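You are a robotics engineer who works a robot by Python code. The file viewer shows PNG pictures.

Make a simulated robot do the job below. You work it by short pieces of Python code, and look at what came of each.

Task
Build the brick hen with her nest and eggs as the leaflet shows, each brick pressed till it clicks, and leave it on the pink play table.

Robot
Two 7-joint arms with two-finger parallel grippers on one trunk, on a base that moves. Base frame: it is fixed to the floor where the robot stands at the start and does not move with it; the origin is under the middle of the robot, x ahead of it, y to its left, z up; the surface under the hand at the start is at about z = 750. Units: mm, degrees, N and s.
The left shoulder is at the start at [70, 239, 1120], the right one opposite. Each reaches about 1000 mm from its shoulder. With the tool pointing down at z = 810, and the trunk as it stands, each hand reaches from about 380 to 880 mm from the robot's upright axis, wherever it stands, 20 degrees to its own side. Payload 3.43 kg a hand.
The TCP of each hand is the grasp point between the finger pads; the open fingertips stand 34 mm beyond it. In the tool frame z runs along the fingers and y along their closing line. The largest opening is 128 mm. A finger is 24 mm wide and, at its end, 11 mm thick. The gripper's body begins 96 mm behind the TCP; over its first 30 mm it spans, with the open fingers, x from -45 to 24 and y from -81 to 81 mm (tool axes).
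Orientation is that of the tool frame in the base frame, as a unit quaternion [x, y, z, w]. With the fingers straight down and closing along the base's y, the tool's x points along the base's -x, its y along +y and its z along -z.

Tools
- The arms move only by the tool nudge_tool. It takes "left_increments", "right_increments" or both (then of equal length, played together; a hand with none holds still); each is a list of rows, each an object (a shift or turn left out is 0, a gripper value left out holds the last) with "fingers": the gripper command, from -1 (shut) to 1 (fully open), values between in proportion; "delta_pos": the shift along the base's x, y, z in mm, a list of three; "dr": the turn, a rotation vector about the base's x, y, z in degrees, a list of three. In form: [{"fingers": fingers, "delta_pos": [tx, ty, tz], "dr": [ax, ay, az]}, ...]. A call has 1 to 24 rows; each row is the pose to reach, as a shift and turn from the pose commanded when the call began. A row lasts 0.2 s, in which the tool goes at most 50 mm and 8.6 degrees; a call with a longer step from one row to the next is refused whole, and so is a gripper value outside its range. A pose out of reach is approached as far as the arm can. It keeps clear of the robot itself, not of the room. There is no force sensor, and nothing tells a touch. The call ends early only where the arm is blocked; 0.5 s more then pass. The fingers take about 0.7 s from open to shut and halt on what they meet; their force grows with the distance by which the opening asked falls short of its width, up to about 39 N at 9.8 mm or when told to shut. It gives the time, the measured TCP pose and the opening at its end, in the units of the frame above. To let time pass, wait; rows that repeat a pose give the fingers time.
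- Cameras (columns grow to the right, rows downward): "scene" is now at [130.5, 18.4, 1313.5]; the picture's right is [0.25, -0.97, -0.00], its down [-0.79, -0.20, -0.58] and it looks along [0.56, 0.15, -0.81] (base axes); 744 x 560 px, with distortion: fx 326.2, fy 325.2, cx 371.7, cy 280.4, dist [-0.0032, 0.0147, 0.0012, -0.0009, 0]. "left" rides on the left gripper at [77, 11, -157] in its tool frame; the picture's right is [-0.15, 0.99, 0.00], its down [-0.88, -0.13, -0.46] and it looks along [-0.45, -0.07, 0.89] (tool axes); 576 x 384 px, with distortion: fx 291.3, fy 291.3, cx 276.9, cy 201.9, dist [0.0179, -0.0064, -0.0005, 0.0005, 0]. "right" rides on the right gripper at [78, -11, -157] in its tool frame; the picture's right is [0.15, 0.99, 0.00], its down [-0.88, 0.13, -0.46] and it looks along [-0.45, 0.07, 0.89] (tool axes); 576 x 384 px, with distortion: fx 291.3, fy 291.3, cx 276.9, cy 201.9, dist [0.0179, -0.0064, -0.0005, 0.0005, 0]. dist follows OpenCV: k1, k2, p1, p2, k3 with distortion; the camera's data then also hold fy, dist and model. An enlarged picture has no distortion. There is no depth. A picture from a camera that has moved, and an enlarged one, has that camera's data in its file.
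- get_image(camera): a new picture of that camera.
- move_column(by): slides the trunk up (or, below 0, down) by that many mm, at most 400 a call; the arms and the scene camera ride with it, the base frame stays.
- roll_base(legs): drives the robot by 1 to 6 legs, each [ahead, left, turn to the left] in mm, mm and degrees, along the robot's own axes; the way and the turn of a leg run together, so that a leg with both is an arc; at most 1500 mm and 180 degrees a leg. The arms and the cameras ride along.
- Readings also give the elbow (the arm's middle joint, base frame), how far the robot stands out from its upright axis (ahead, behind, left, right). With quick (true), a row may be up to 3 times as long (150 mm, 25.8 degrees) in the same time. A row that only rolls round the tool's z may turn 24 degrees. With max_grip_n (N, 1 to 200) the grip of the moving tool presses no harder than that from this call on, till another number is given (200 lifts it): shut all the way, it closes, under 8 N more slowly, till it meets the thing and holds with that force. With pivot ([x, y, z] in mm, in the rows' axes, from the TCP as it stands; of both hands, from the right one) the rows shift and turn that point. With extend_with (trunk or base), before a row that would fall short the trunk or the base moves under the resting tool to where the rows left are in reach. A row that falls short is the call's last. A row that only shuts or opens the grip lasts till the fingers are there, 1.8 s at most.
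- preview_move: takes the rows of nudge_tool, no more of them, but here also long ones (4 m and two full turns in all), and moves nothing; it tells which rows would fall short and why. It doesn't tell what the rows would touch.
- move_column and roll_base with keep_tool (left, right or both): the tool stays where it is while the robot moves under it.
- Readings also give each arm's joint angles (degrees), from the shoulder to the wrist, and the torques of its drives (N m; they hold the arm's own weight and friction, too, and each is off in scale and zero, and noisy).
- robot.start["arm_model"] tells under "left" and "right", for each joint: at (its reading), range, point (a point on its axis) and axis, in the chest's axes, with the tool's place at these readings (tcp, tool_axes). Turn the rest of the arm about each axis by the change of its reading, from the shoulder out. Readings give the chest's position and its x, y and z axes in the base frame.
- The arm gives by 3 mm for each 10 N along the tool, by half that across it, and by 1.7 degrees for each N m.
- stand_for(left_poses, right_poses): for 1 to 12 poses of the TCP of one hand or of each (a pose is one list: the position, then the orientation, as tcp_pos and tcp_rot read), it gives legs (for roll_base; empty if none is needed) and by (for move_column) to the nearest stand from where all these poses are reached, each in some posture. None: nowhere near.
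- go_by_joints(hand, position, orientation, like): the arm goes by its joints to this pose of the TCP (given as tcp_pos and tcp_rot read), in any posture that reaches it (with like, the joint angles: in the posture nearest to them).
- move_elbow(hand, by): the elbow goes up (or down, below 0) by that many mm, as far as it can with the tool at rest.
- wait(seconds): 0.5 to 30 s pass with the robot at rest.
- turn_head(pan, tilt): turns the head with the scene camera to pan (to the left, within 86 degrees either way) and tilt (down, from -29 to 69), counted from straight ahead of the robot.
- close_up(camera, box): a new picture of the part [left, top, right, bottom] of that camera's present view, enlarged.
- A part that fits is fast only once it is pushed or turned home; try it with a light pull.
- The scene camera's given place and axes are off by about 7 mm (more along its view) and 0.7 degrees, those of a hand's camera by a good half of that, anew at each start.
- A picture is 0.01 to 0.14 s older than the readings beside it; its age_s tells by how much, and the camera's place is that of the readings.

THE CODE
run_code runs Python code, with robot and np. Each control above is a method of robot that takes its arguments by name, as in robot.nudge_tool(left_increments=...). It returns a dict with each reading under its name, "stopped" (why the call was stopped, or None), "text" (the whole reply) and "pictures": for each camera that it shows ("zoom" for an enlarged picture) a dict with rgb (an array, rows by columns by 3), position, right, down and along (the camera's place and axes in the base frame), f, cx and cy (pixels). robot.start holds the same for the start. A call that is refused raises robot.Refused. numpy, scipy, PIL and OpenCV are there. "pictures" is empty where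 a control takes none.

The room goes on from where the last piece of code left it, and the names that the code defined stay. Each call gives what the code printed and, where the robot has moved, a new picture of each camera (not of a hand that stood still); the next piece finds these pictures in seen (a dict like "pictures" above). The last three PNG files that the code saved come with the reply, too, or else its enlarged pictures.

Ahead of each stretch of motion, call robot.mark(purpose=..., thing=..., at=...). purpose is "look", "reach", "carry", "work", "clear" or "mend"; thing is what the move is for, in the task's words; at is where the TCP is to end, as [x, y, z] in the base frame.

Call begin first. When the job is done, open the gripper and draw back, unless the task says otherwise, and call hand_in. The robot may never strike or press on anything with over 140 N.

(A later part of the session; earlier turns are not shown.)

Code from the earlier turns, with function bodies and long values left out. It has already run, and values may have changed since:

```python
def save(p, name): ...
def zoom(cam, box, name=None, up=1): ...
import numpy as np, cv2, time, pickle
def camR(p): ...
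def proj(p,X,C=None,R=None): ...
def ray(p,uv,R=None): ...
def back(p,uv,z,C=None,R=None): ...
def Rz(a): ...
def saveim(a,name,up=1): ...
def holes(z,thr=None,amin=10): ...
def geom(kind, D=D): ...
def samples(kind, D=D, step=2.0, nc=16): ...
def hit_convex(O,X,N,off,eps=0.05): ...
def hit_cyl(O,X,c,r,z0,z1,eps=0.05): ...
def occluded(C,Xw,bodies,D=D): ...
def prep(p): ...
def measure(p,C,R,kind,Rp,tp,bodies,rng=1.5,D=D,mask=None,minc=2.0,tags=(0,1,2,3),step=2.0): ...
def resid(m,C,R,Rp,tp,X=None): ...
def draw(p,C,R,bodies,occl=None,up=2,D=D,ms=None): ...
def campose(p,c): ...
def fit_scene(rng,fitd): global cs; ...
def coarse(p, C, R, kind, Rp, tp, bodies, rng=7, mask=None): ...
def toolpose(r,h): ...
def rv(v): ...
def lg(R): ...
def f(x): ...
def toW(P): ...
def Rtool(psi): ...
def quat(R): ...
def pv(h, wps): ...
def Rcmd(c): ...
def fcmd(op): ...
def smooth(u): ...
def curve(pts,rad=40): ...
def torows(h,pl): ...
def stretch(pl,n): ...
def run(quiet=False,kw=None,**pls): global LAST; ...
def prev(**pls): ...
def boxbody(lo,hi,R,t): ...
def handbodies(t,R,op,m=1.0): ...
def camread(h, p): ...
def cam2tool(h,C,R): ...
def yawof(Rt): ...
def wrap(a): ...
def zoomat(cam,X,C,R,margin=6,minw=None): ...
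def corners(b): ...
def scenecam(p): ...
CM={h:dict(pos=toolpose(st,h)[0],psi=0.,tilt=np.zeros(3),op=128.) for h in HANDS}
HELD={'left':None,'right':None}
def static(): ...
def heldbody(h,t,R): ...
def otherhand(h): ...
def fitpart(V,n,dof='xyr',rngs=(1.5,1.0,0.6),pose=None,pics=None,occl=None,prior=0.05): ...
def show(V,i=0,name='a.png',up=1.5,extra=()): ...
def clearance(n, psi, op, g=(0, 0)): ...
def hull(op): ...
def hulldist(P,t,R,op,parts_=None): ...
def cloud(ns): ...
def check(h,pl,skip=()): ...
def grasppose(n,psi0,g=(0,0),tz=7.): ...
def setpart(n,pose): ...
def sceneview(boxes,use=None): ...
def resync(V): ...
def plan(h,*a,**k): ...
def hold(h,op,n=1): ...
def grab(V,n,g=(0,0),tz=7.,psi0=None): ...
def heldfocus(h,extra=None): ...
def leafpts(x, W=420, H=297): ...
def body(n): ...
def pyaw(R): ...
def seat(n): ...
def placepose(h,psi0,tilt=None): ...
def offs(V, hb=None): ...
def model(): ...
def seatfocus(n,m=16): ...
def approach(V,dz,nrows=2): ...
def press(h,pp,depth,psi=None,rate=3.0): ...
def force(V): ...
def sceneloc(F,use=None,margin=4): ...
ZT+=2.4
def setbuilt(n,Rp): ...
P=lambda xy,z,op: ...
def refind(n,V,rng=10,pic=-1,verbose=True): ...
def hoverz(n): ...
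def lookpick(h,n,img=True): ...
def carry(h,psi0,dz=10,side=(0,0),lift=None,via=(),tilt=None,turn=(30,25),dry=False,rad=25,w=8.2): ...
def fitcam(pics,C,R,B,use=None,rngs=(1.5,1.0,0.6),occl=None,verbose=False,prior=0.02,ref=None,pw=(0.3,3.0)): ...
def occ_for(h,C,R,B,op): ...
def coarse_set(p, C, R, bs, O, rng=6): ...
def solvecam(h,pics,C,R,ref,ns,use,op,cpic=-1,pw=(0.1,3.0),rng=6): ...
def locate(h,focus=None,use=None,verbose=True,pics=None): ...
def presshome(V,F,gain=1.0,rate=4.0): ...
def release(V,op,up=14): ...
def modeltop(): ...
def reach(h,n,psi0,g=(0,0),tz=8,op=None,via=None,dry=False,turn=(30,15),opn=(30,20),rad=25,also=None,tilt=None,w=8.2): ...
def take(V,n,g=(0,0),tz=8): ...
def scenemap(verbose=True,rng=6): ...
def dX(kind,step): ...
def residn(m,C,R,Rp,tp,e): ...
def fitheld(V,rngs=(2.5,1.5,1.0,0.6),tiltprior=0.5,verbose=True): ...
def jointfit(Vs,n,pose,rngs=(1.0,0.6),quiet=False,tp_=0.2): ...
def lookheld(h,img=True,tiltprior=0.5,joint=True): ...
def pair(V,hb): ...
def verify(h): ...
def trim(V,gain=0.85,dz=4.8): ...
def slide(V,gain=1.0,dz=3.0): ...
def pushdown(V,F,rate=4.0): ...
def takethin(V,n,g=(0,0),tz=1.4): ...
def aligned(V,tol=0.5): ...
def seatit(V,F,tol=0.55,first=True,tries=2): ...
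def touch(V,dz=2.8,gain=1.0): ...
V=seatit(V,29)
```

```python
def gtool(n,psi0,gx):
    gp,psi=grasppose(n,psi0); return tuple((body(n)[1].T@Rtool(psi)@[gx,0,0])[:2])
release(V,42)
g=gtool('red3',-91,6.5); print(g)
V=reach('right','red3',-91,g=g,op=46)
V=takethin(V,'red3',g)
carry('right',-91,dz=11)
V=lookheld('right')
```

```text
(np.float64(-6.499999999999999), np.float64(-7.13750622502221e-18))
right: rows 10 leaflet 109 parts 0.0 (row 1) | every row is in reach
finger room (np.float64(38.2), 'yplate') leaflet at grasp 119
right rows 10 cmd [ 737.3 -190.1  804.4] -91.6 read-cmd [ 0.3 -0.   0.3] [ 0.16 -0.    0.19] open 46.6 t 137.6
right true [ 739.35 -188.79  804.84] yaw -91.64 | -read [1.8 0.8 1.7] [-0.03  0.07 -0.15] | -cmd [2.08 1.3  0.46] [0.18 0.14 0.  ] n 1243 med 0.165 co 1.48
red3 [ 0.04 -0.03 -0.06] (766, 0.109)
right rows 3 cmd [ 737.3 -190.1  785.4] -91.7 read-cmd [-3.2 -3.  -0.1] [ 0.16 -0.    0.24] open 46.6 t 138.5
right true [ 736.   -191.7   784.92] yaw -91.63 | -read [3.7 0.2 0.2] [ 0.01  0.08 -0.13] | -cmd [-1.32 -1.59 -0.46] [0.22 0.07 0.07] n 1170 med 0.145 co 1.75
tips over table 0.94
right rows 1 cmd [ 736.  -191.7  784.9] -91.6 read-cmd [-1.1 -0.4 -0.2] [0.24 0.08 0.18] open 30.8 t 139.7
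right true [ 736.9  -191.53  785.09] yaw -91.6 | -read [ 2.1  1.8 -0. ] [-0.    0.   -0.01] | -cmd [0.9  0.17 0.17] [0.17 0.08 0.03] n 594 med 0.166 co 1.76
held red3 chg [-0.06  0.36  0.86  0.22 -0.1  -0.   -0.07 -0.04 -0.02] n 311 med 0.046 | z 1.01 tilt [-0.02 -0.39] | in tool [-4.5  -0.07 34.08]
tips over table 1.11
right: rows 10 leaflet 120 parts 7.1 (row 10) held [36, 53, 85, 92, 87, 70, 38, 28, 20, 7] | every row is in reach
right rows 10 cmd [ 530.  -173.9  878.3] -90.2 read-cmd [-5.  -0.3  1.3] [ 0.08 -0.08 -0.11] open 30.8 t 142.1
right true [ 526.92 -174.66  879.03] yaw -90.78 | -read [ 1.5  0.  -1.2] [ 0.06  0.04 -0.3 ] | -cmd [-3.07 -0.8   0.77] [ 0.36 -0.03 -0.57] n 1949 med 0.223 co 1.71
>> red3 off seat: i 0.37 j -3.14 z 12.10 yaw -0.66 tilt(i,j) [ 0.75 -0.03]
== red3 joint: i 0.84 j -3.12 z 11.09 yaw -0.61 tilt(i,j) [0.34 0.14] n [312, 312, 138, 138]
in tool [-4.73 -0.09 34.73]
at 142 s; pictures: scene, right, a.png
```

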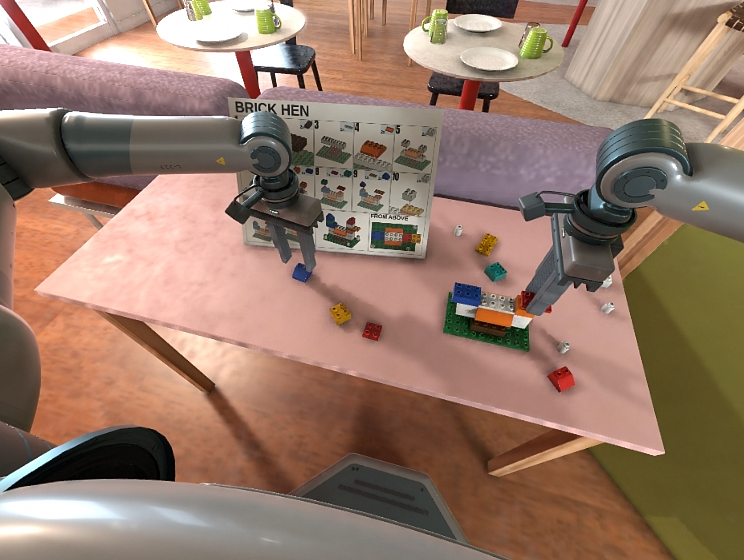

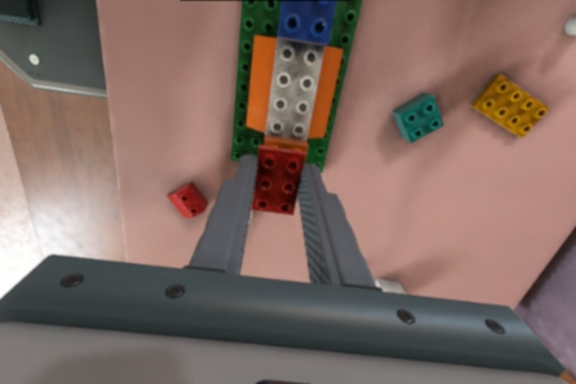

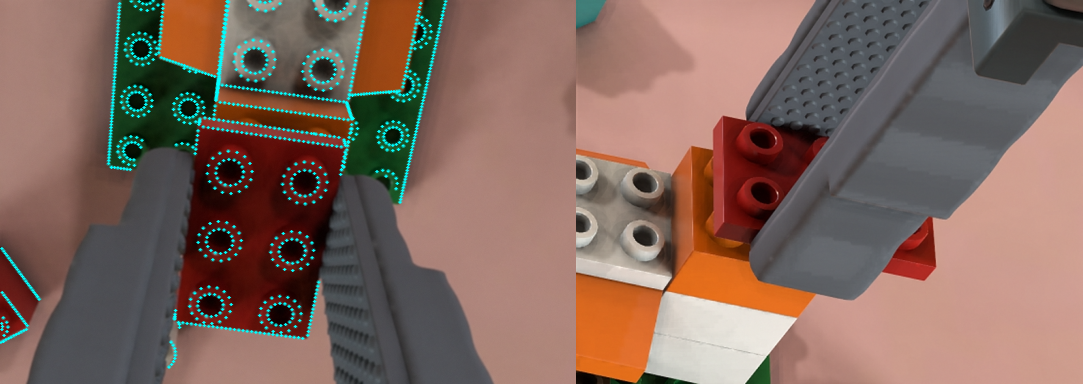

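```python
V=seatit(V,28)
```

```text
right rows 3 cmd [ 530.  -173.6  870.7] -90.2 read-cmd [ 0.7 -0.9  2.1] [ 0.08 -0.08  0.74] open 30.8 t 142.9
right true [ 531.13 -173.07  872.01] yaw -89.74 | -read [1.3 0.3 0.4] [ 0.17  0.04 -0.29] | -cmd [1.12 0.55 1.3 ] [ 0.33 -0.04  0.43] n 1965 med 0.205 co 1.71
>> red3 off seat: i -1.30 j 1.11 z 5.18 yaw 0.34 tilt(i,j) [0.82 0.13]
== red3 joint: i -0.72 j 1.20 z 4.03 yaw 0.39 tilt(i,j) [0.16 0.08] n [314, 311, 138, 138]
in tool [-4.76 -0.07 34.78]
give 1.30 mm ~ 4 N
right rows 1 cmd [ 529.  -174.1  870.6] -90.5 read-cmd [ 1.7 -0.5  2. ] [ 0.08 -0.08  0.68] open 30.8 t 143.4
right true [ 531.1  -173.08  871.71] yaw -90.11 | -read [ 0.7  1.4 -1.2] [ 0.02  0.03 -0.28] | -cmd [2.13 1.   1.16] [0.15 0.01 0.41] n 1981 med 0.213 co 1.7
>> red3 off seat: i -1.01 j 1.07 z 4.62 yaw -0.04 tilt(i,j) [0.38 0.03]
== red3 joint: i -0.72 j 1.09 z 4.03 yaw 0.04 tilt(i,j) [0.09 0.13] n [314, 315, 140, 140]
in tool [-4.65 -0.1  34.5 ]
give 1.16 mm ~ 4 N
right rows 1 cmd [ 528.  -174.6  870.3] -90.6 read-cmd [2.5 0.1 2.3] [0.   0.   0.72] open 30.8 t 143.7
right true [ 531.02 -173.07  871.77] yaw -90.2 | -read [ 0.8  1.4 -1.2] [ 0.03  0.05 -0.29] | -cmd [3.03 1.57 1.5 ] [ 0.16 -0.    0.36] n 1977 med 0.214 co 1.71
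>> red3 off seat: i -1.10 j 0.98 z 4.81 yaw -0.11 tilt(i,j) [0.47 0.01]
== red3 joint: i -0.69 j 1.03 z 3.99 yaw -0.04 tilt(i,j) [0.03 0.05] n [315, 314, 139, 139]
in tool [-4.69 -0.07 34.58]
give 1.50 mm ~ 5 N
not aligned, no press
at 144 s; pictures: scene, right, a.png
```

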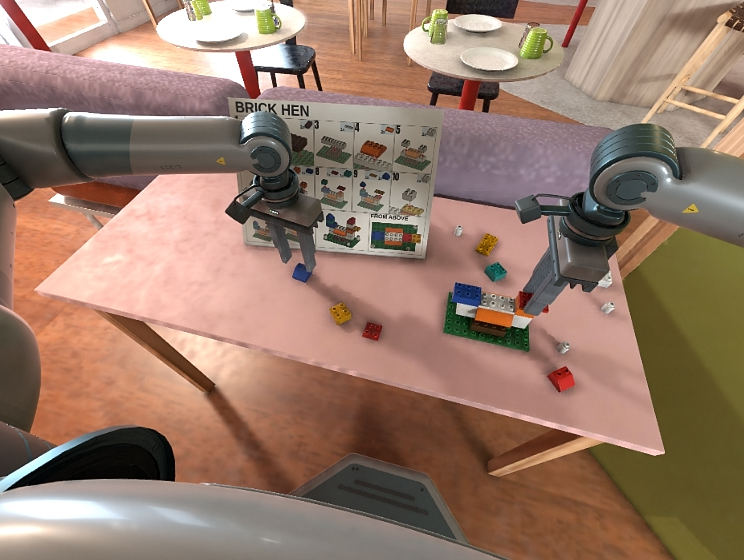

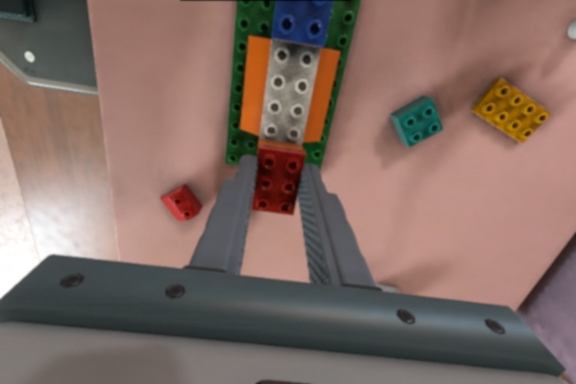

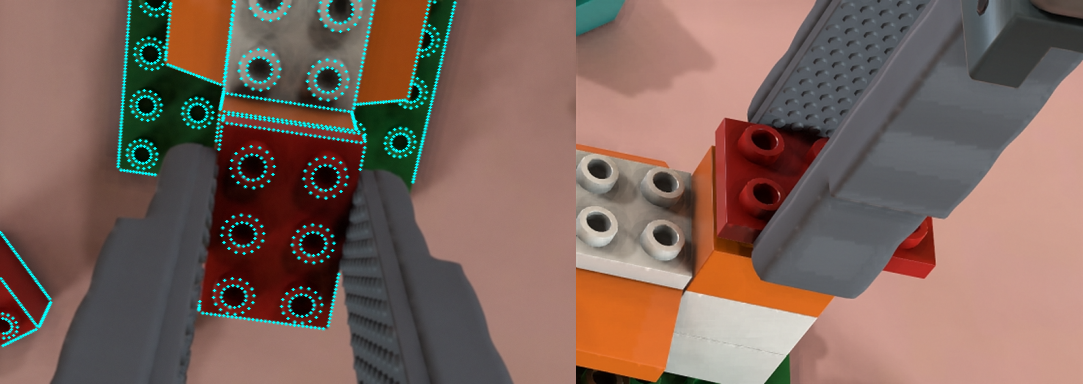

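```python
V=seatit(V,28,first=False,tries=1)
```

```text
right rows 1 cmd [ 527.1 -175.2  870.4] -90.5 read-cmd [0.9 0.8 0.7] [0.   0.   0.68] open 30.8 t 144.3
right true [ 529.87 -173.75  870.58] yaw -90.13 | -read [ 2.2  0.5 -1.2] [-0.01  0.08 -0.15] | -cmd [2.81 1.42 0.21] [ 0.13 -0.07  0.39] n 1925 med 0.204 co 1.71
>> red3 off seat: i -0.36 j -0.13 z 3.55 yaw -0.02 tilt(i,j) [ 0.47 -0.06]
== red3 joint: i -0.06 j -0.12 z 2.92 yaw 0.05 tilt(i,j) [0.17 0.1 ] n [316, 314, 141, 141]
in tool [-4.61 -0.11 34.46]
give 0.21 mm ~ 1 N
right rows 3 cmd [ 527.1 -175.2  859.2] -90.5 read-cmd [1.  1.1 7.5] [ 0.16 -0.16  0.68] open 30.8 t 145.2
right true [ 529.81 -173.79  867.38] yaw -90.14 | -read [ 2.4  0.3 -0.1] [-0.05 -0.03 -0.12] | -cmd [2.75 1.39 8.14] [ 0.16 -0.26  0.37] n 1917 med 0.193 co 1.76
>> red3 off seat: i -0.36 j -0.09 z 0.39 yaw -0.04 tilt(i,j) [ 0.51 -0.2 ]
== red3 joint: i -0.03 j -0.07 z -0.32 yaw 0.02 tilt(i,j) [ 0.2  -0.08] n [315, 311, 140, 140]
in tool [-4.63 -0.13 34.51]
give 8.14 mm ~ 27 N
hand went down 3.20
at 145 s; pictures: scene, right, a.png
```

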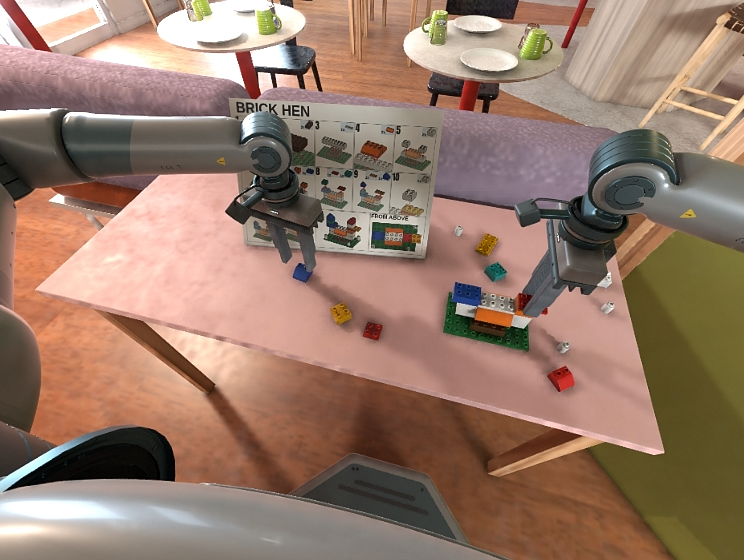

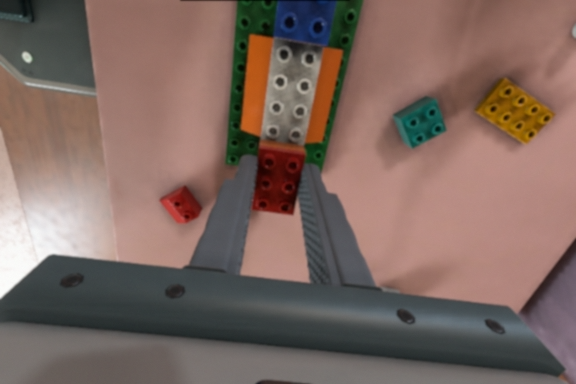

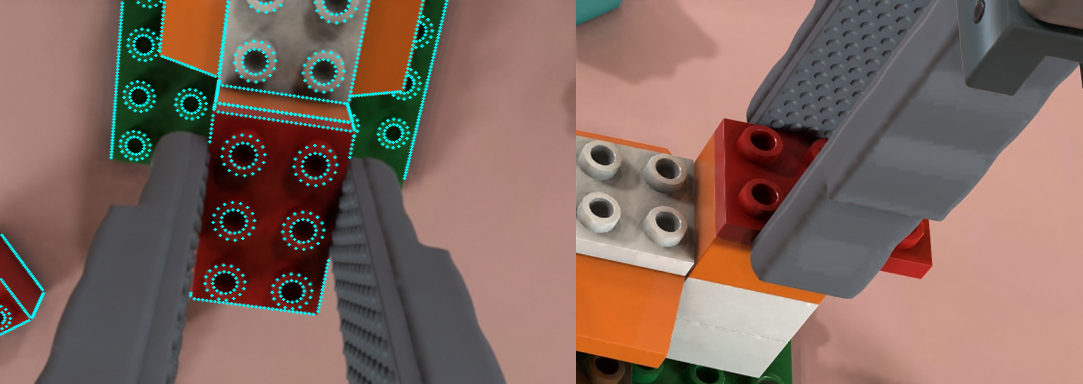

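```python
release(V,42)
g=gtool('teal',-50,-3)
V=reach('right','teal',-50,g=g,op=46)
V=take(V,'teal',g,7)
carry('right',-91,dz=11)
V=lookheld('right')
```

```text
right: rows 8 leaflet 116 parts 0.0 (row 1) | every row is in reach
finger room (np.float64(12.9), 'yplate') leaflet at grasp 108
right rows 8 cmd [ 654.8 -137.   817.2] -50.0 read-cmd [ 0.8  1.2 -2.1] [0.1  0.21 0.93] open 45.6 t 148.4
right true [ 657.16 -134.91  815.8 ] yaw -48.96 | -read [ 0.8 -0.1  0.1] [-0.08 -0.09  0.27] | -cmd [ 2.33  2.11 -1.37] [0.24 0.22 1.  ] n 1551 med 0.187 co 1.57
teal [ 0.06 -0.14  0.27] (629, 0.117)
right rows 5 cmd [ 654.9 -137.1  791. ] -49.7 read-cmd [-3.9  0.1  0.1] [ 0.16 -0.2  -0.11] open 30.6 t 149.8
right true [ 653.31 -137.41  792.4 ] yaw -49.72 | -read [1.1 0.7 1.1] [-0.1  -0.02  0.23] | -cmd [-1.6  -0.27  1.42] [ 0.13 -0.16 -0.03] n 1133 med 0.172 co 1.55
held teal chg [ 0.36 -0.58 -0.29 -0.38  0.01 -0.04  0.01 -0.02 -0.  ] n 260 med 0.061 | z 1.14 tilt [-0.15  0.24] | in tool [ 2.28 -0.15 41.29]
tips over part bottom 7.29
right: rows 9 leaflet 111 parts 14.3 (row 9) held [38, 56, 77, 81, 53, 33, 28, 20, 7] | every row is in reach
right rows 9 cmd [530.6 -60.6 885.5] -90.2 read-cmd [ 0.7 -3.4 -1.1] [-0.16  0.16 -0.33] open 30.6 t 152.1
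right true [532.72 -63.68 883.72] yaw -90.74 | -read [ 0.8 -0.6  0.3] [-0.2  -0.11 -0.1 ] | -cmd [ 2.1  -3.04 -1.75] [-0.24  0.12 -0.51] n 1684 med 0.182 co 1.51
>> teal off seat: i 3.22 j 2.07 z 8.88 yaw -0.46 tilt(i,j) [-0.14  0.29]
== teal joint: i 3.29 j 2.13 z 8.70 yaw -0.42 tilt(i,j) [-0.09  0.17] n [261, 261, 120, 120]
in tool [ 2.2  -0.06 41.83]
at 152 s; pictures: scene, right, a.png
```

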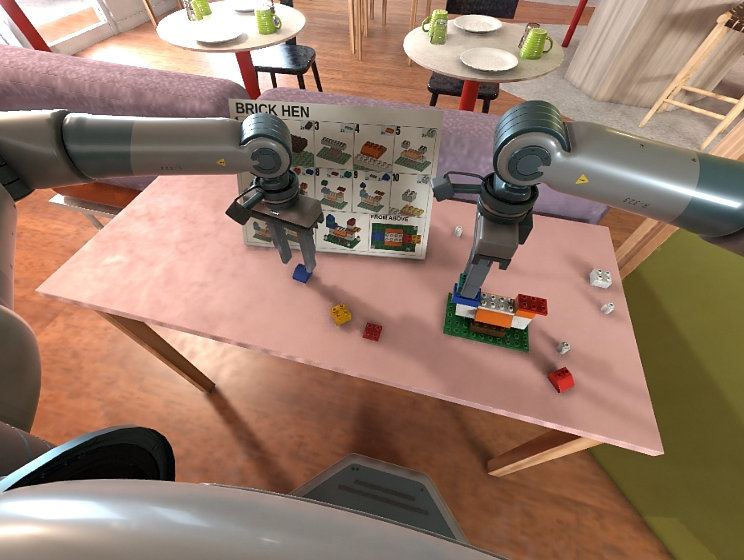

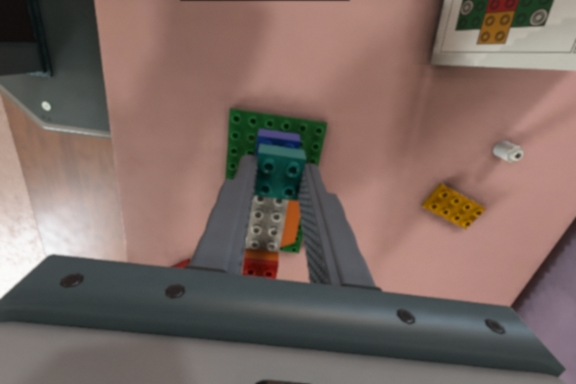

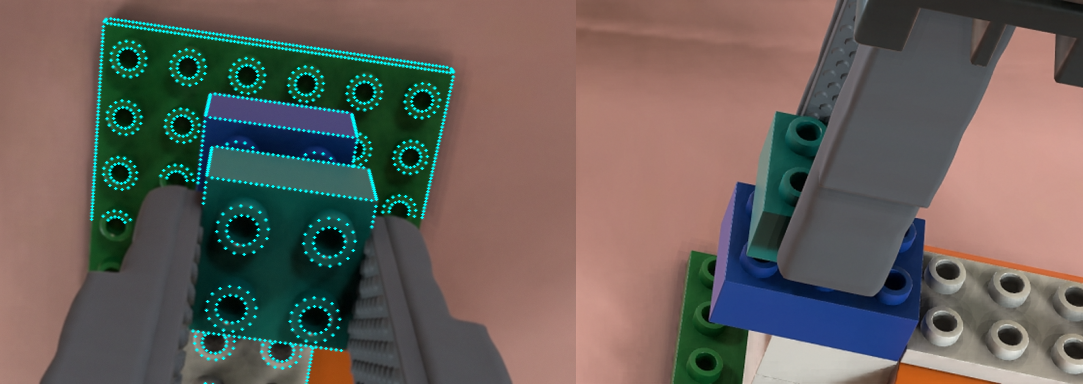

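```python
V=seatit(V,23,tries=3)
```

```text
right rows 3 cmd [530.5 -60.6 877.8] -90.3 read-cmd [-1.3  1.8  2.1] [-0.24 -0.24  0.16] open 30.6 t 153.0
right true [530.31 -59.02 878.99] yaw -90.26 | -read [2.  0.4 0.3] [ 0.03 -0.06 -0.13] | -cmd [-0.22  1.54  1.18] [-0.05 -0.28  0.06] n 1701 med 0.178 co 1.51
>> teal off seat: i -1.34 j -0.04 z 3.88 yaw 0.03 tilt(i,j) [-0.14 -0.18]
== teal joint: i -1.48 j -0.07 z 4.19 yaw 0.05 tilt(i,j) [-0.14 -0.19] n [261, 261, 120, 120]
in tool [ 2.18 -0.1  41.62]
give 1.18 mm ~ 4 N
right rows 1 cmd [530.8 -61.9 877.4] -90.4 read-cmd [-1.6  2.9  2.5] [-0.16 -0.16  0.2 ] open 30.6 t 153.5
right true [530.38 -59.26 878.88] yaw -90.24 | -read [2.  0.5 0.2] [ 0.05 -0.04 -0.11] | -cmd [-0.39  2.66  1.48] [ 0.03 -0.23  0.12] n 1677 med 0.177 co 1.51
>> teal off seat: i -1.20 j -0.02 z 3.87 yaw 0.05 tilt(i,j) [-0.08 -0.11]
== teal joint: i -1.37 j -0.05 z 4.22 yaw 0.05 tilt(i,j) [-0.05 -0.11] n [261, 261, 120, 120]
in tool [ 2.25 -0.12 41.48]
give 1.48 mm ~ 5 N
right rows 1 cmd [531.  -63.1 877.3] -90.4 read-cmd [-2.2  3.   1. ] [-0.08 -0.08  0.25] open 30.6 t 153.9
right true [530.66 -59.85 878.84] yaw -90.27 | -read [ 1.8 -0.3 -0.8] [-0.02 -0.08 -0.18] | -cmd [-0.3   3.29  1.58] [ 0.11 -0.13  0.14] n 1678 med 0.179 co 1.51
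>> teal off seat: i -0.59 j 0.20 z 3.72 yaw -0.00 tilt(i,j) [-0.1  -0.01]
== teal joint: i -0.82 j 0.16 z 4.20 yaw -0.01 tilt(i,j) [-0.05 -0.02] n [261, 259, 120, 120]
in tool [ 2.23 -0.11 41.46]
give 1.58 mm ~ 5 N
right rows 1 cmd [530.9 -63.8 877.2] -90.4 read-cmd [-2.4  3.6 -1. ] [-0.16 -0.16  0.24] open 30.6 t 154.3
right true [530.38 -60.87 877.93] yaw -90.16 | -read [ 2.4  0.9 -0.1] [0.1  0.02 0.02] | -cmd [-0.51  2.93  0.69] [ 0.21 -0.23  0.24] n 1700 med 0.184 co 1.52
>> teal off seat: i 0.17 j -0.02 z 3.06 yaw 0.13 tilt(i,j) [ 0.22 -0.11]
== teal joint: i 0.11 j -0.03 z 3.24 yaw 0.13 tilt(i,j) [ 0.11 -0.12] n [260, 261, 120, 120]
in tool [ 2.25 -0.1  41.52]
give 0.69 mm ~ 2 N
right rows 3 cmd [530.9 -63.8 867.8] -90.4 read-cmd [-1.9  2.6  5.8] [-0.16 -0.16  0.24] open 30.6 t 155.2
right true [530.47 -61.1  874.58] yaw -90.24 | -read [ 3.  -0.   0.4] [ 0.41 -0.   -0.02] | -cmd [-0.42  2.7   6.78] [ 0.55 -0.16  0.17] n 1647 med 0.161 co 1.54
>> teal off seat: i 0.10 j -0.00 z -0.22 yaw 0.02 tilt(i,j) [0.67 0.01]
== teal joint: i 0.13 j -0.00 z 0.03 yaw 0.03 tilt(i,j) [ 0.26 -0.05] n [261, 261, 122, 122]
in tool [ 2.21 -0.11 41.39]
give 6.78 mm ~ 23 N
hand went down 3.35
at 155 s; pictures: scene, right, a.png
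```

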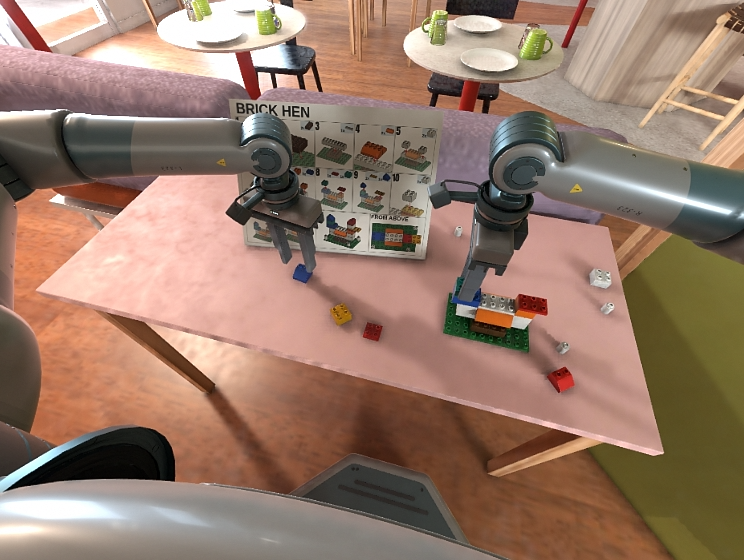

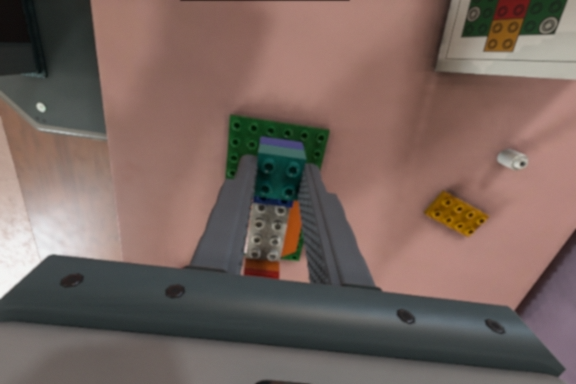

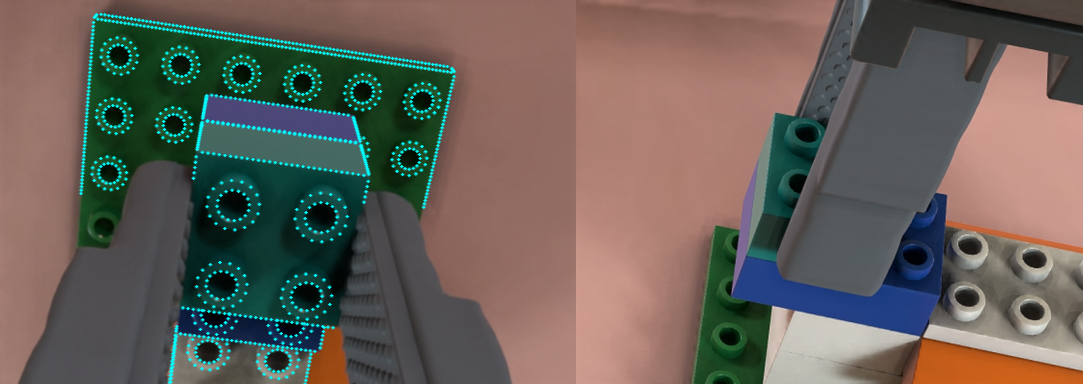

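```python
lib20=r'''
MOVE={}
def touch(V,dz=2.8,gain=0.8):
    h=V['h']; resync(V); c=CM[h]; pp,psi=placepose(h,c['psi']); d=pp[:2]-c['pos'][:2]; z0=c['pos'][2]
    d=d-np.clip(d*(1-gain),-0.6,0.6); psi=c['psi']+0.6*(psi-c['psi'])
    R_=lambda a,z: dict(c,pos=np.r_[c['pos'][:2]+a*d,min(z0,pp[2]+z)],psi=psi)
    run(**{h:[R_(0.7,6.2),R_(1,5.4),R_(1,dz)]}); MOVE[h]=d
    V=lookheld(h); force(V); return V
def slide(V,gain=1.0,dz=2.6):
    h=V['h']; c=dict(CM[h]); pp,psi=placepose(h,c['psi']); d=(pp-V['t'])[:2]; dpsi=wrap(psi-yawof(V['Rt']))
    m=MOVE.get(h,np.zeros(2)); d=gain*d+np.where((d*m<0)&(abs(d)>0.5),np.sign(d)*1.2,0)
    MOVE[h]=np.where(abs(d)>0.3,d,m)
    n=1 if np.linalg.norm(d)<1.4 else 2
    run(**{h:[dict(c,pos=np.r_[c['pos'][:2]+d*(k+1)/n,pp[2]+dz],psi=c['psi']+0.8*dpsi) for k in range(n)]})
    V=lookheld(h); force(V); return V
'''
open('lib20.py','w').write(lib20); exec(lib20)
release(V,42)
g=gtool('yplate',-20,10)
V=reach('right','yplate',-20,g=g,op=46)
V=takethin(V,'yplate',g,tz=1.6)
carry('right',-91,dz=11)
V=lookheld('right')
```

```text
right: rows 12 leaflet 72 parts 0.0 (row 1) | every row is in reach
finger room (np.float64(28.0), 'eggA') leaflet at grasp 68
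right rows 12 cmd [ 728.4 -111.3  804.4] -19.9 read-cmd [-1.4  1.8  0.3] [0.   0.   0.16] open 46.5 t 159.2
right true [ 727.22 -108.81  804.92] yaw -19.81 | -read [ 1.7  1.  -0.1] [ 0.02 -0.01 -0.02] | -cmd [-1.22  2.52  0.55] [-0.12  0.08  0.05] n 807 med 0.164 co 1.53
yplate [-0.01 -0.04 -0.05] (959, 0.16)
right rows 3 cmd [ 728.4 -111.4  785.6] -19.9 read-cmd [-1.7  0.3 -1.3] [-0.02 -0.11  0.21] open 46.5 t 160.3
right true [ 727.91 -111.02  784.93] yaw -19.9 | -read [0.6 0.6 0.7] [ 0.01 -0.03 -0.11] | -cmd [-0.53  0.34 -0.64] [0.05 0.07 0.01] n 819 med 0.137 co 1.52
tips over table 0.96
right rows 1 cmd [ 727.9 -111.   784.9] -19.9 read-cmd [-1.1 -1.7 -0. ] [0.  0.  0.2] open 30.7 t 161.2
right true [ 726.98 -111.64  785.95] yaw -19.77 | -read [0.3 0.3 1.7] [ 0.01 -0.01  0.  ] | -cmd [-0.92 -0.62  1.01] [-0.02  0.12  0.13] n 86 med 0.205 co 1.55
held yplate chg [-0.36  0.03  0.78  0.14  0.22  0.1  -0.12 -0.02 -0.03] n 394 med 0.059 | z 1.77 tilt [ 0.34 -0.12] | in tool [-10.25  -0.09  34.18]
tips over table 1.97
right: rows 13 leaflet 69 parts 7.2 (row 13) held [51, 58, 80, 104, 124, 118, 100, 79, 57, 36, 30, 19, 7] | every row is in reach
right rows 13 cmd [ 530.  -176.1  884.8] -90.4 read-cmd [-0.8 -1.   0.8] [-0.08  0.08 -0.2 ] open 30.7 t 164.2
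right true [ 531.5  -175.6   886.06] yaw -90.7 | -read [1.9 0.9 0.1] [ 0.24  0.06 -0.03] | -cmd [1.48 0.5  1.3 ] [ 0.34  0.15 -0.33] n 2196 med 0.236 co 1.63
>> yplate off seat: i -1.04 j 1.26 z 12.70 yaw -0.47 tilt(i,j) [0.95 0.11]
== yplate joint: i -0.41 j 1.34 z 11.36 yaw -0.39 tilt(i,j) [0.17 0.08] n [398, 397, 222, 222]
in tool [-10.55  -0.08  35.06]
at 164 s; pictures: scene, right, a.png
```

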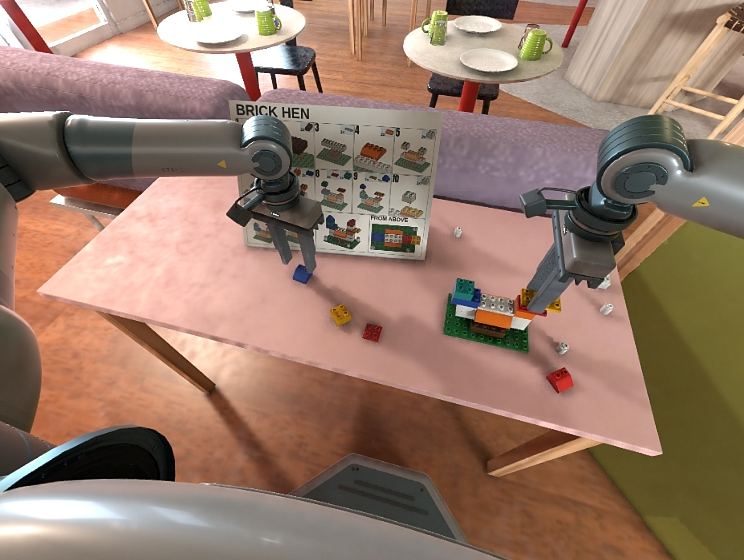

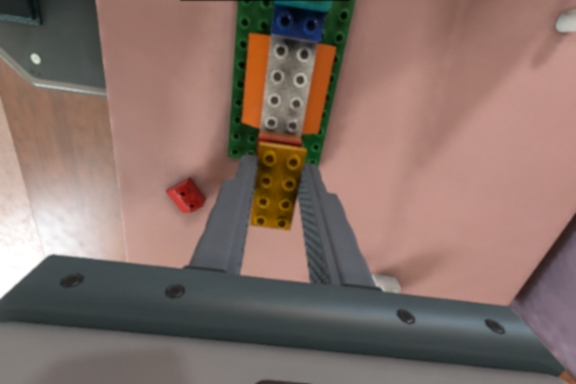

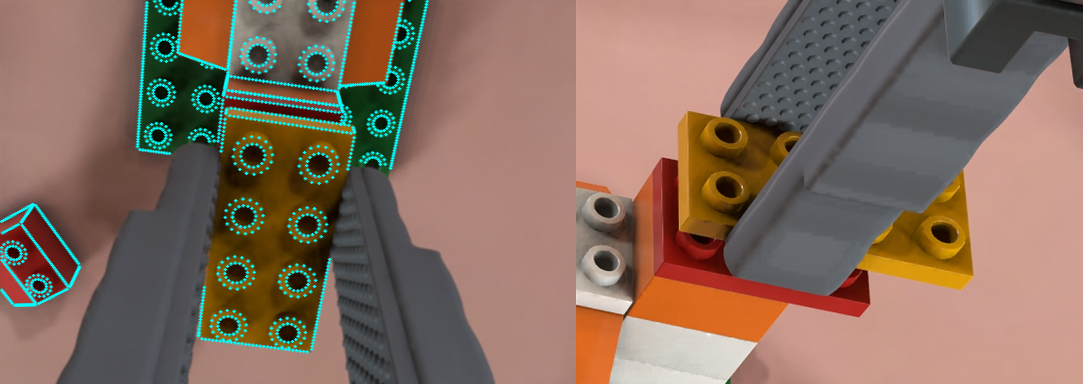

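```python
V=seatit(V,33,tries=3)
```

```text
right rows 3 cmd [ 530.3 -175.8  877.4] -90.5 read-cmd [-0.9 -0.7 -0.1] [-0.08  0.08  0.46] open 30.7 t 165.0
right true [ 530.26 -176.    878.01] yaw -90.22 | -read [2.4 1.1 0.3] [ 0.25  0.07 -0.1 ] | -cmd [-0.04 -0.23  0.57] [0.32 0.12 0.24] n 2033 med 0.221 co 1.67
>> yplate off seat: i -0.56 j 0.12 z 4.54 yaw 0.01 tilt(i,j) [0.87 0.1 ]
== yplate joint: i 0.02 j 0.19 z 3.28 yaw 0.07 tilt(i,j) [0.16 0.08] n [398, 395, 219, 219]
in tool [-10.58  -0.09  35.09]
give 0.57 mm ~ 2 N
right rows 4 cmd [ 530.3 -175.8  864.8] -90.5 read-cmd [-0.4 -0.4  7.7] [ 0.08 -0.08  0.46] open 30.7 t 166.0
right true [ 530.1  -175.96  874.29] yaw -90.26 | -read [1.9 1.2 0.7] [ 0.    0.01 -0.21] | -cmd [-0.2  -0.2   9.52] [ 0.1 -0.1  0.2] n 1979 med 0.203 co 1.7
>> yplate off seat: i -0.30 j 0.12 z 0.62 yaw -0.03 tilt(i,j) [ 0.4  -0.17]
== yplate joint: i 0.14 j 0.23 z -0.26 yaw 0.02 tilt(i,j) [-0.25 -0.36] n [369, 366, 179, 179]
in tool [-1.059e+01 -2.000e-02  3.495e+01]
give 9.52 mm ~ 32 N
hand went down 3.72
at 166 s; pictures: scene, right, a.png
```

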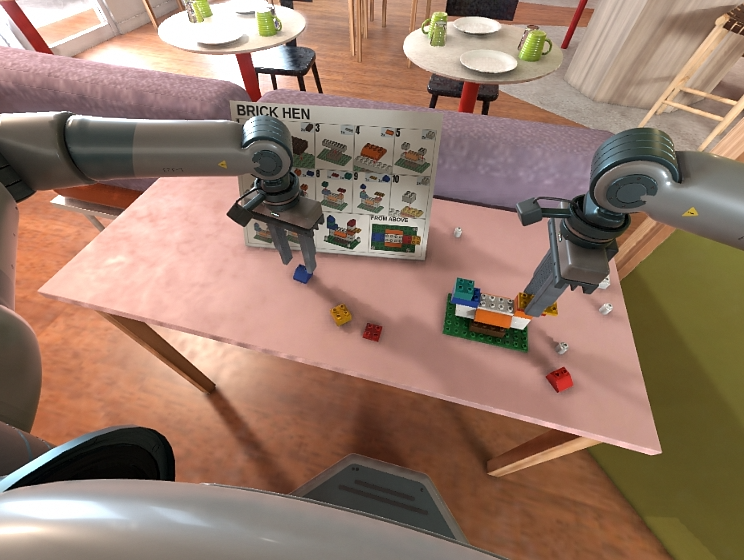

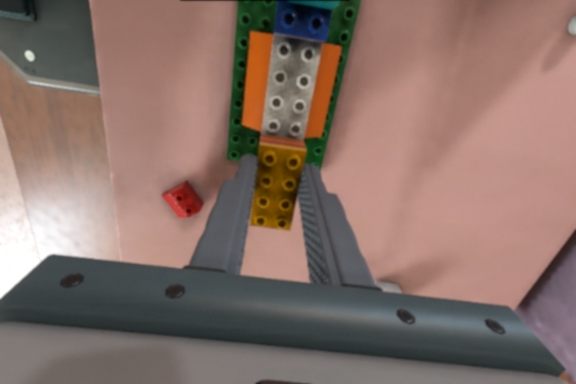

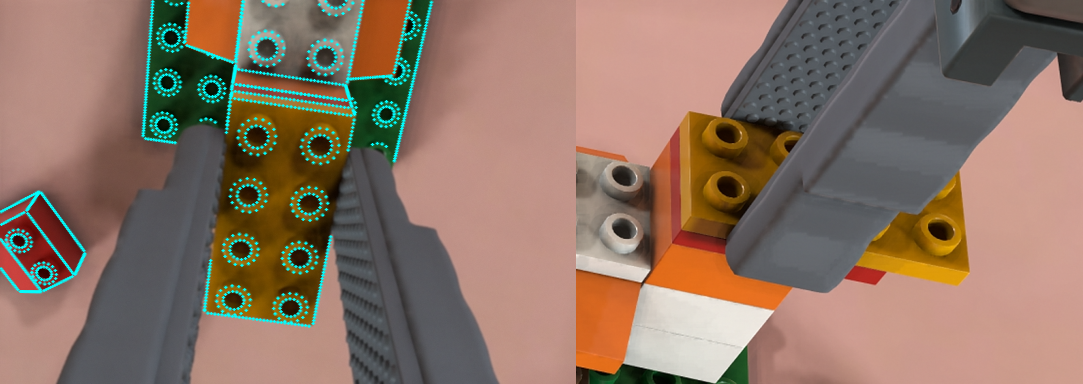

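```python
release(V,42)
VR=reach('right','whiteR',-94,op=46)
VL=lookpick('left','bslope')
VL=take(VL,'bslope',(0,0),6)
carry('left',89,dz=11)
V=lookheld('left')
```

```text
right: rows 10 leaflet 222 parts 0.0 (row 1) | every row is in reach
finger room (np.float64(31.4), 'eggC') leaflet at grasp 285
right rows 10 cmd [ 693.5 -355.   817.2] -93.9 read-cmd [-1.5 -0.2 -3.6] [0.09 0.24 0.25] open 45.8 t 169.8
right true [ 693.71 -353.99  813.24] yaw -93.61 | -read [ 1.6  0.7 -1.1] [-0.03  0.02  0.09] | -cmd [ 0.21  1.05 -3.94] [0.09 0.29 0.29] n 528 med 0.12 co 1.57
whiteR [-0.01 -0.01 -0.19] (631, 0.105)
left true [550.33 275.62 819.08] yaw -9.58 | -read [ 2.3  1.6 -0.6] [ 0.03 -0.    0.06] | -cmd [1.04 3.55 1.9 ] [-0.21  0.11 -0.01] n 603 med 0.172 co 1.63
bslope [-0.    0.   -0.05] (607, 0.112)
left rows 5 cmd [547.3 272.4 790. ] -10.0 read-cmd [-3.1 -0.9 -2.2] [-0.2   0.36 -0.13] open 30.6 t 171.6
left true [546.44 272.63 790.03] yaw -10.19 | -read [1.3 1.4 1.4] [-0.   -0.01  0.01] | -cmd [-0.85  0.21  0.05] [-0.21  0.28 -0.22] n 195 med 0.151 co 1.63
held bslope chg [-1.62  0.22  4.98  0.12  3.36 -0.18  0.34 -0.01  0.05] n 197 med 0.053 | z 5.05 tilt [3.63 0.08] | in tool [ 2.21 -0.18 35.01]
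tips over part bottom 1.01
left: rows 16 leaflet 57 parts 8.0 (row 16) held [95, 101, 120, 133, 123, 116, 112, 111, 117, 119, 93, 66, 40, 29, 19, 6] | every row is in reach
left rows 16 cmd [530.3 -56.1 898.4] 89.9 read-cmd [-0.3 -0.5 -1.9] [-0.08  0.24 -0.06] open 30.5 t 176.0
left true [531.4  -58.38 896.33] yaw 89.69 | -read [ 1.3 -0.8  0.4] [ 0.07  0.04 -0.01] | -cmd [ 1.08 -2.24 -2.06] [-0.08  0.2  -0.21] n 2190 med 0.267 co 1.58
>> bslope off seat: i -0.42 j 0.90 z 5.33 yaw 0.17 tilt(i,j) [-1.37  0.7 ]
== bslope joint: i -0.28 j 0.80 z 6.04 yaw 0.23 tilt(i,j) [-0.43  0.81] n [193, 193, 95, 95]
in tool [-3.50e-01 -2.00e-02  3.79e+01]
at 176 s; pictures: scene, right, left, a.png
```

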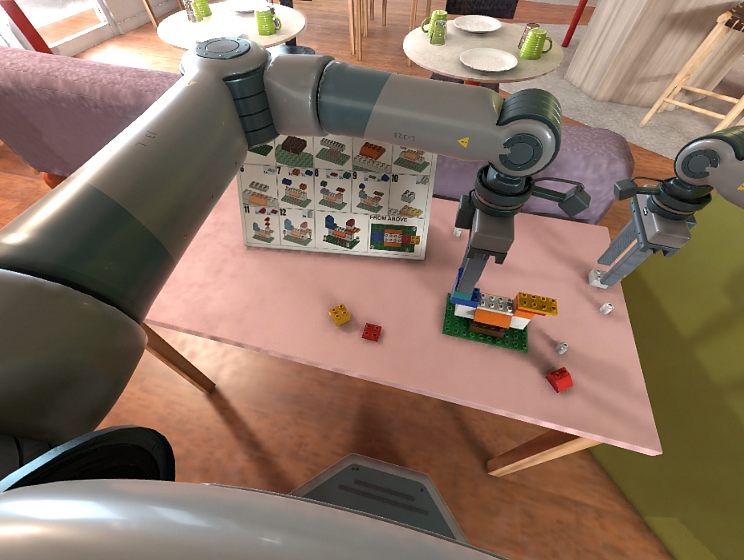

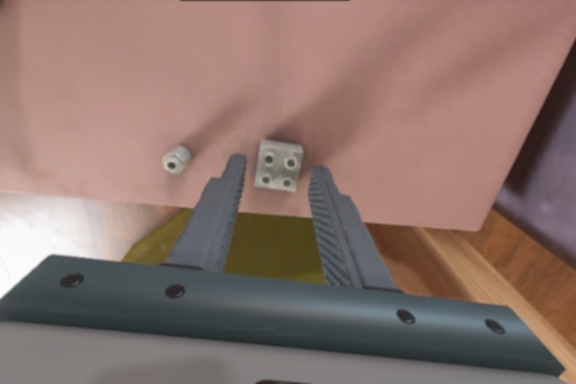

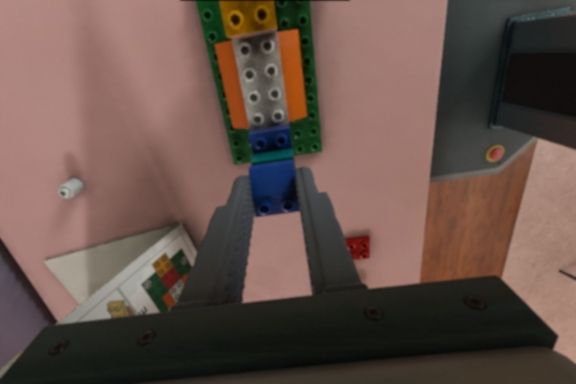

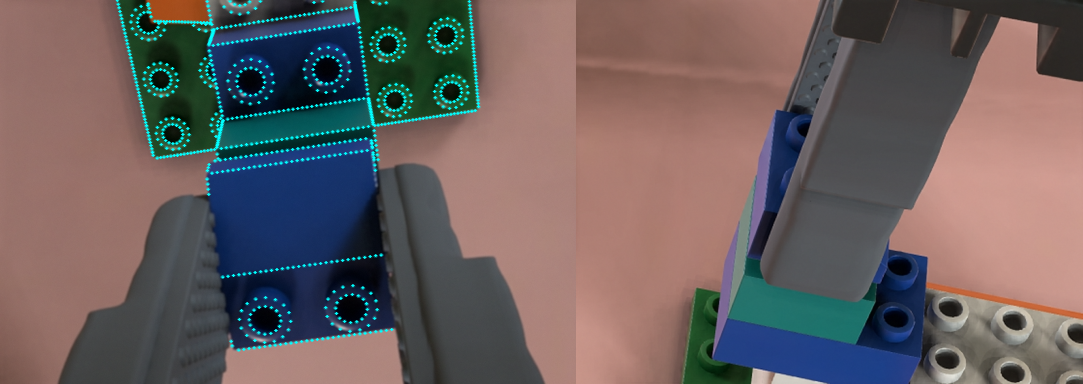

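```python
V=seatit(V,23,tries=3)
```

```text
left rows 3 cmd [530.6 -58.6 893.1] 89.6 read-cmd [-1.6  0.4  1.2] [0.   0.16 0.29] open 30.5 t 176.9
left true [530.58 -58.92 894.02] yaw 89.7 | -read [ 2.5 -1.3 -0.6] [0.09 0.06 0.05] | -cmd [-0.07 -0.28  0.94] [-0.01  0.2   0.15] n 2166 med 0.247 co 1.61
>> bslope off seat: i 0.18 j 0.01 z 3.42 yaw 0.38 tilt(i,j) [-0.9  0.9]
== bslope joint: i 0.21 j 0.06 z 3.78 yaw 0.26 tilt(i,j) [-0.17  0.67] n [192, 193, 91, 91]
in tool [-0.36 -0.1  37.86]
give 0.94 mm ~ 3 N
left rows 3 cmd [530.6 -58.6 883.3] 89.6 read-cmd [-0.6 -0.6  7.2] [0.08 0.24 0.29] open 30.5 t 177.7
left true [530.64 -59.   890.54] yaw 89.67 | -read [ 0.7 -0.9  0.3] [ 0.21 -0.    0.02] | -cmd [-0.01 -0.35  7.21] [0.21 0.1  0.12] n 2110 med 0.259 co 1.6
>> bslope off seat: i 0.09 j 0.25 z 0.00 yaw 0.20 tilt(i,j) [-0.54  0.48]
== bslope joint: i 0.07 j 0.22 z 0.25 yaw 0.31 tilt(i,j) [0.17 0.54] n [189, 190, 91, 91]
in tool [-0.44 -0.12 37.92]
give 7.21 mm ~ 24 N
hand went down 3.47
at 178 s; pictures: scene, left, a.png
```

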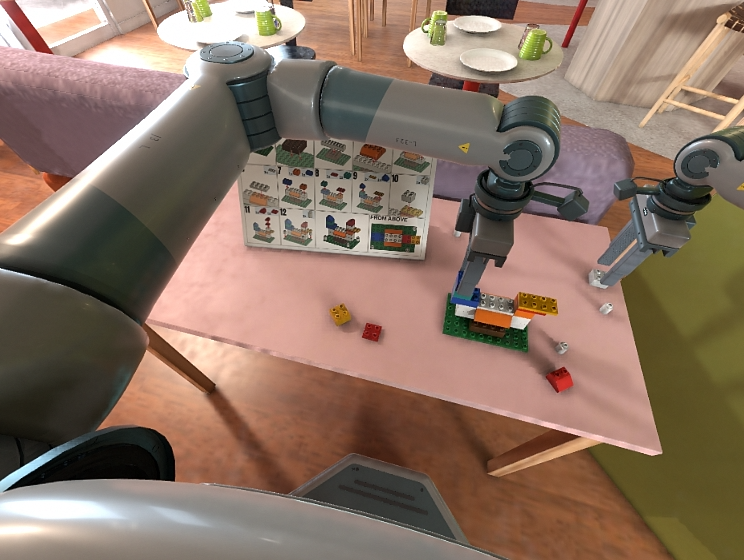

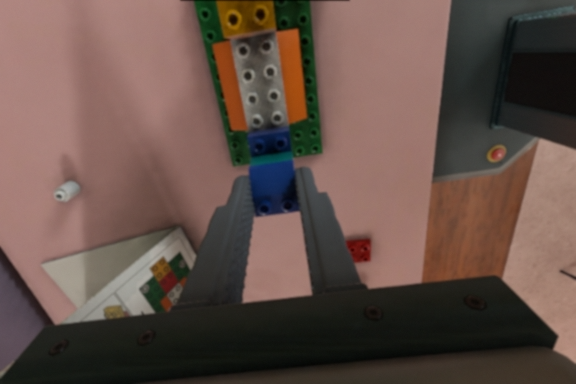

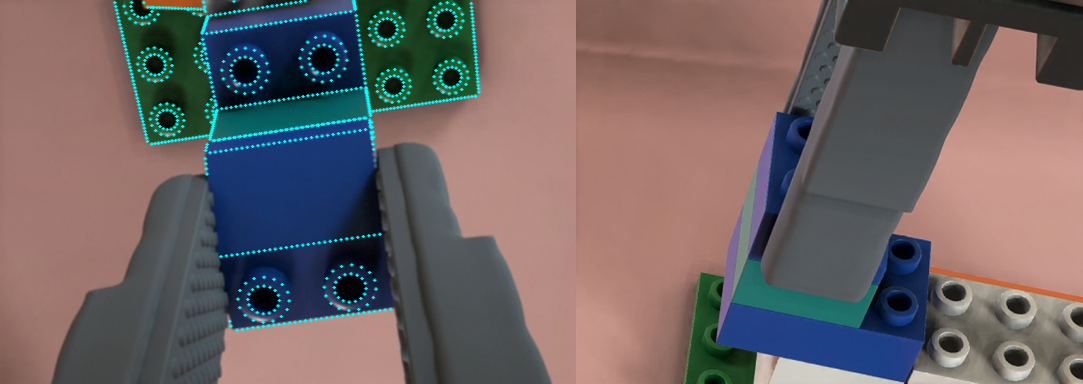

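```python
def take(V,n,g=(0,0),tz=8):
    h=V['h']; assert V['ok']
    grab(V,n,g,tz); V=locate(h,[heldfocus(h)]); hb=fitheld(V)
    if abs(hb[2][2]-ZT)>1.2:   # it still stands on the table: slide the estimate along the line of sight
        k,Rp,tp=hb; c=tp+Rp@[0,0,geom(k)['h']]; d=c-V['C']; c=c+d*(ZT+geom(k)['h']-c[2])/d[2]; Rp=Rz(pyaw(Rp)); tp=c-[0,0,geom(k)['h']]
        HELD[h]['R']=V['Rt'].T@Rp; HELD[h]['t']=(tp-V['t'])@V['Rt']; print('put on table',HELD[h]['t'].round(2))
    resync(V); return V
release(V,42)
VL=reach('left','red2',88,op=46,via=[CM['left']['pos']+[0,0,42],np.array([470,60,915.]),np.array([450.6,91,850])])
VR=lookpick('right','whiteR')
VR=take(VR,'whiteR',(0,0),6.5)
carry('right',-91,dz=12)
V=lookheld('right')
```

```text
left: rows 9 leaflet 148 parts 0.0 (row 1) | every row is in reach
finger room (np.float64(37.1), 'spare') leaflet at grasp 153
left rows 9 cmd [450.6  91.  804.4] 87.8 read-cmd [-3.7  1.7  1.9] [0.   0.   0.43] open 45.5 t 181.3
left true [448.9   92.02 807.68] yaw 88.2 | -read [-0.4 -0.6  1.7] [0.03 0.   0.2 ] | -cmd [-1.69  1.03  3.31] [-0.07 -0.05  0.42] n 657 med 0.17 co 1.39
red2 [-0.03 -0.02  0.19] (636, 0.119)
right true [ 693.71 -354.22  813.11] yaw -93.68 | -read [ 2.7 -0.2 -0.4] [-0.03  0.02  0.1 ] | -cmd [ 0.21  0.81 -4.07] [0.14 0.23 0.22] n 526 med 0.118 co 1.67
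whiteR [-0.01 -0.01 -0.11] (629, 0.095)
right rows 5 cmd [ 693.5 -355.1  790.5] -94.2 read-cmd [-3.4 -1.   2. ] [0.25 0.23 0.06] open 30.4 t 183.7
right true [ 692.82 -355.13  792.81] yaw -94.27 | -read [2.4 1.3 1.1] [0. 0. 0.] | -cmd [-0.66 -0.08  2.33] [ 0.29  0.12 -0.07] n 87 med 0.241 co 1.46
held whiteR chg [-0.07  0.11 -0.78 -0.04  0.24  0.06 -0.01 -0.06  0.  ] n 256 med 0.039 | z 1.55 tilt [ 0.36 -0.25] | in tool [ 0.09 -0.12 41.28]
put on table [-0.66  0.12 42.83]
right: rows 12 leaflet 235 parts 16.8 (row 12) held [53, 60, 85, 119, 125, 115, 80, 53, 44, 41, 21, 8] | every row is in reach
right rows 12 cmd [ 529.8 -169.7  900.8] -90.3 read-cmd [-2.1  0.3 -0.6] [0.08 0.08 0.01] open 30.4 t 186.5
right true [ 528.34 -169.44  900.12] yaw -90.43 | -read [ 1.3  1.4 -0.1] [ 0.22 -0.05 -0.04] | -cmd [-1.48  0.25 -0.69] [ 0.46  0.05 -0.09] n 2499 med 0.245 co 1.57
>> whiteR off seat: i -1.12 j -1.78 z 12.22 yaw -0.12 tilt(i,j) [0.48 0.44]
== whiteR joint: i -0.95 j -1.83 z 11.86 yaw -0.23 tilt(i,j) [0.35 0.65] n [258, 258, 130, 130]
in tool [-0.29 -0.19 42.28]
at 186 s; pictures: scene, right, left, a.png
```

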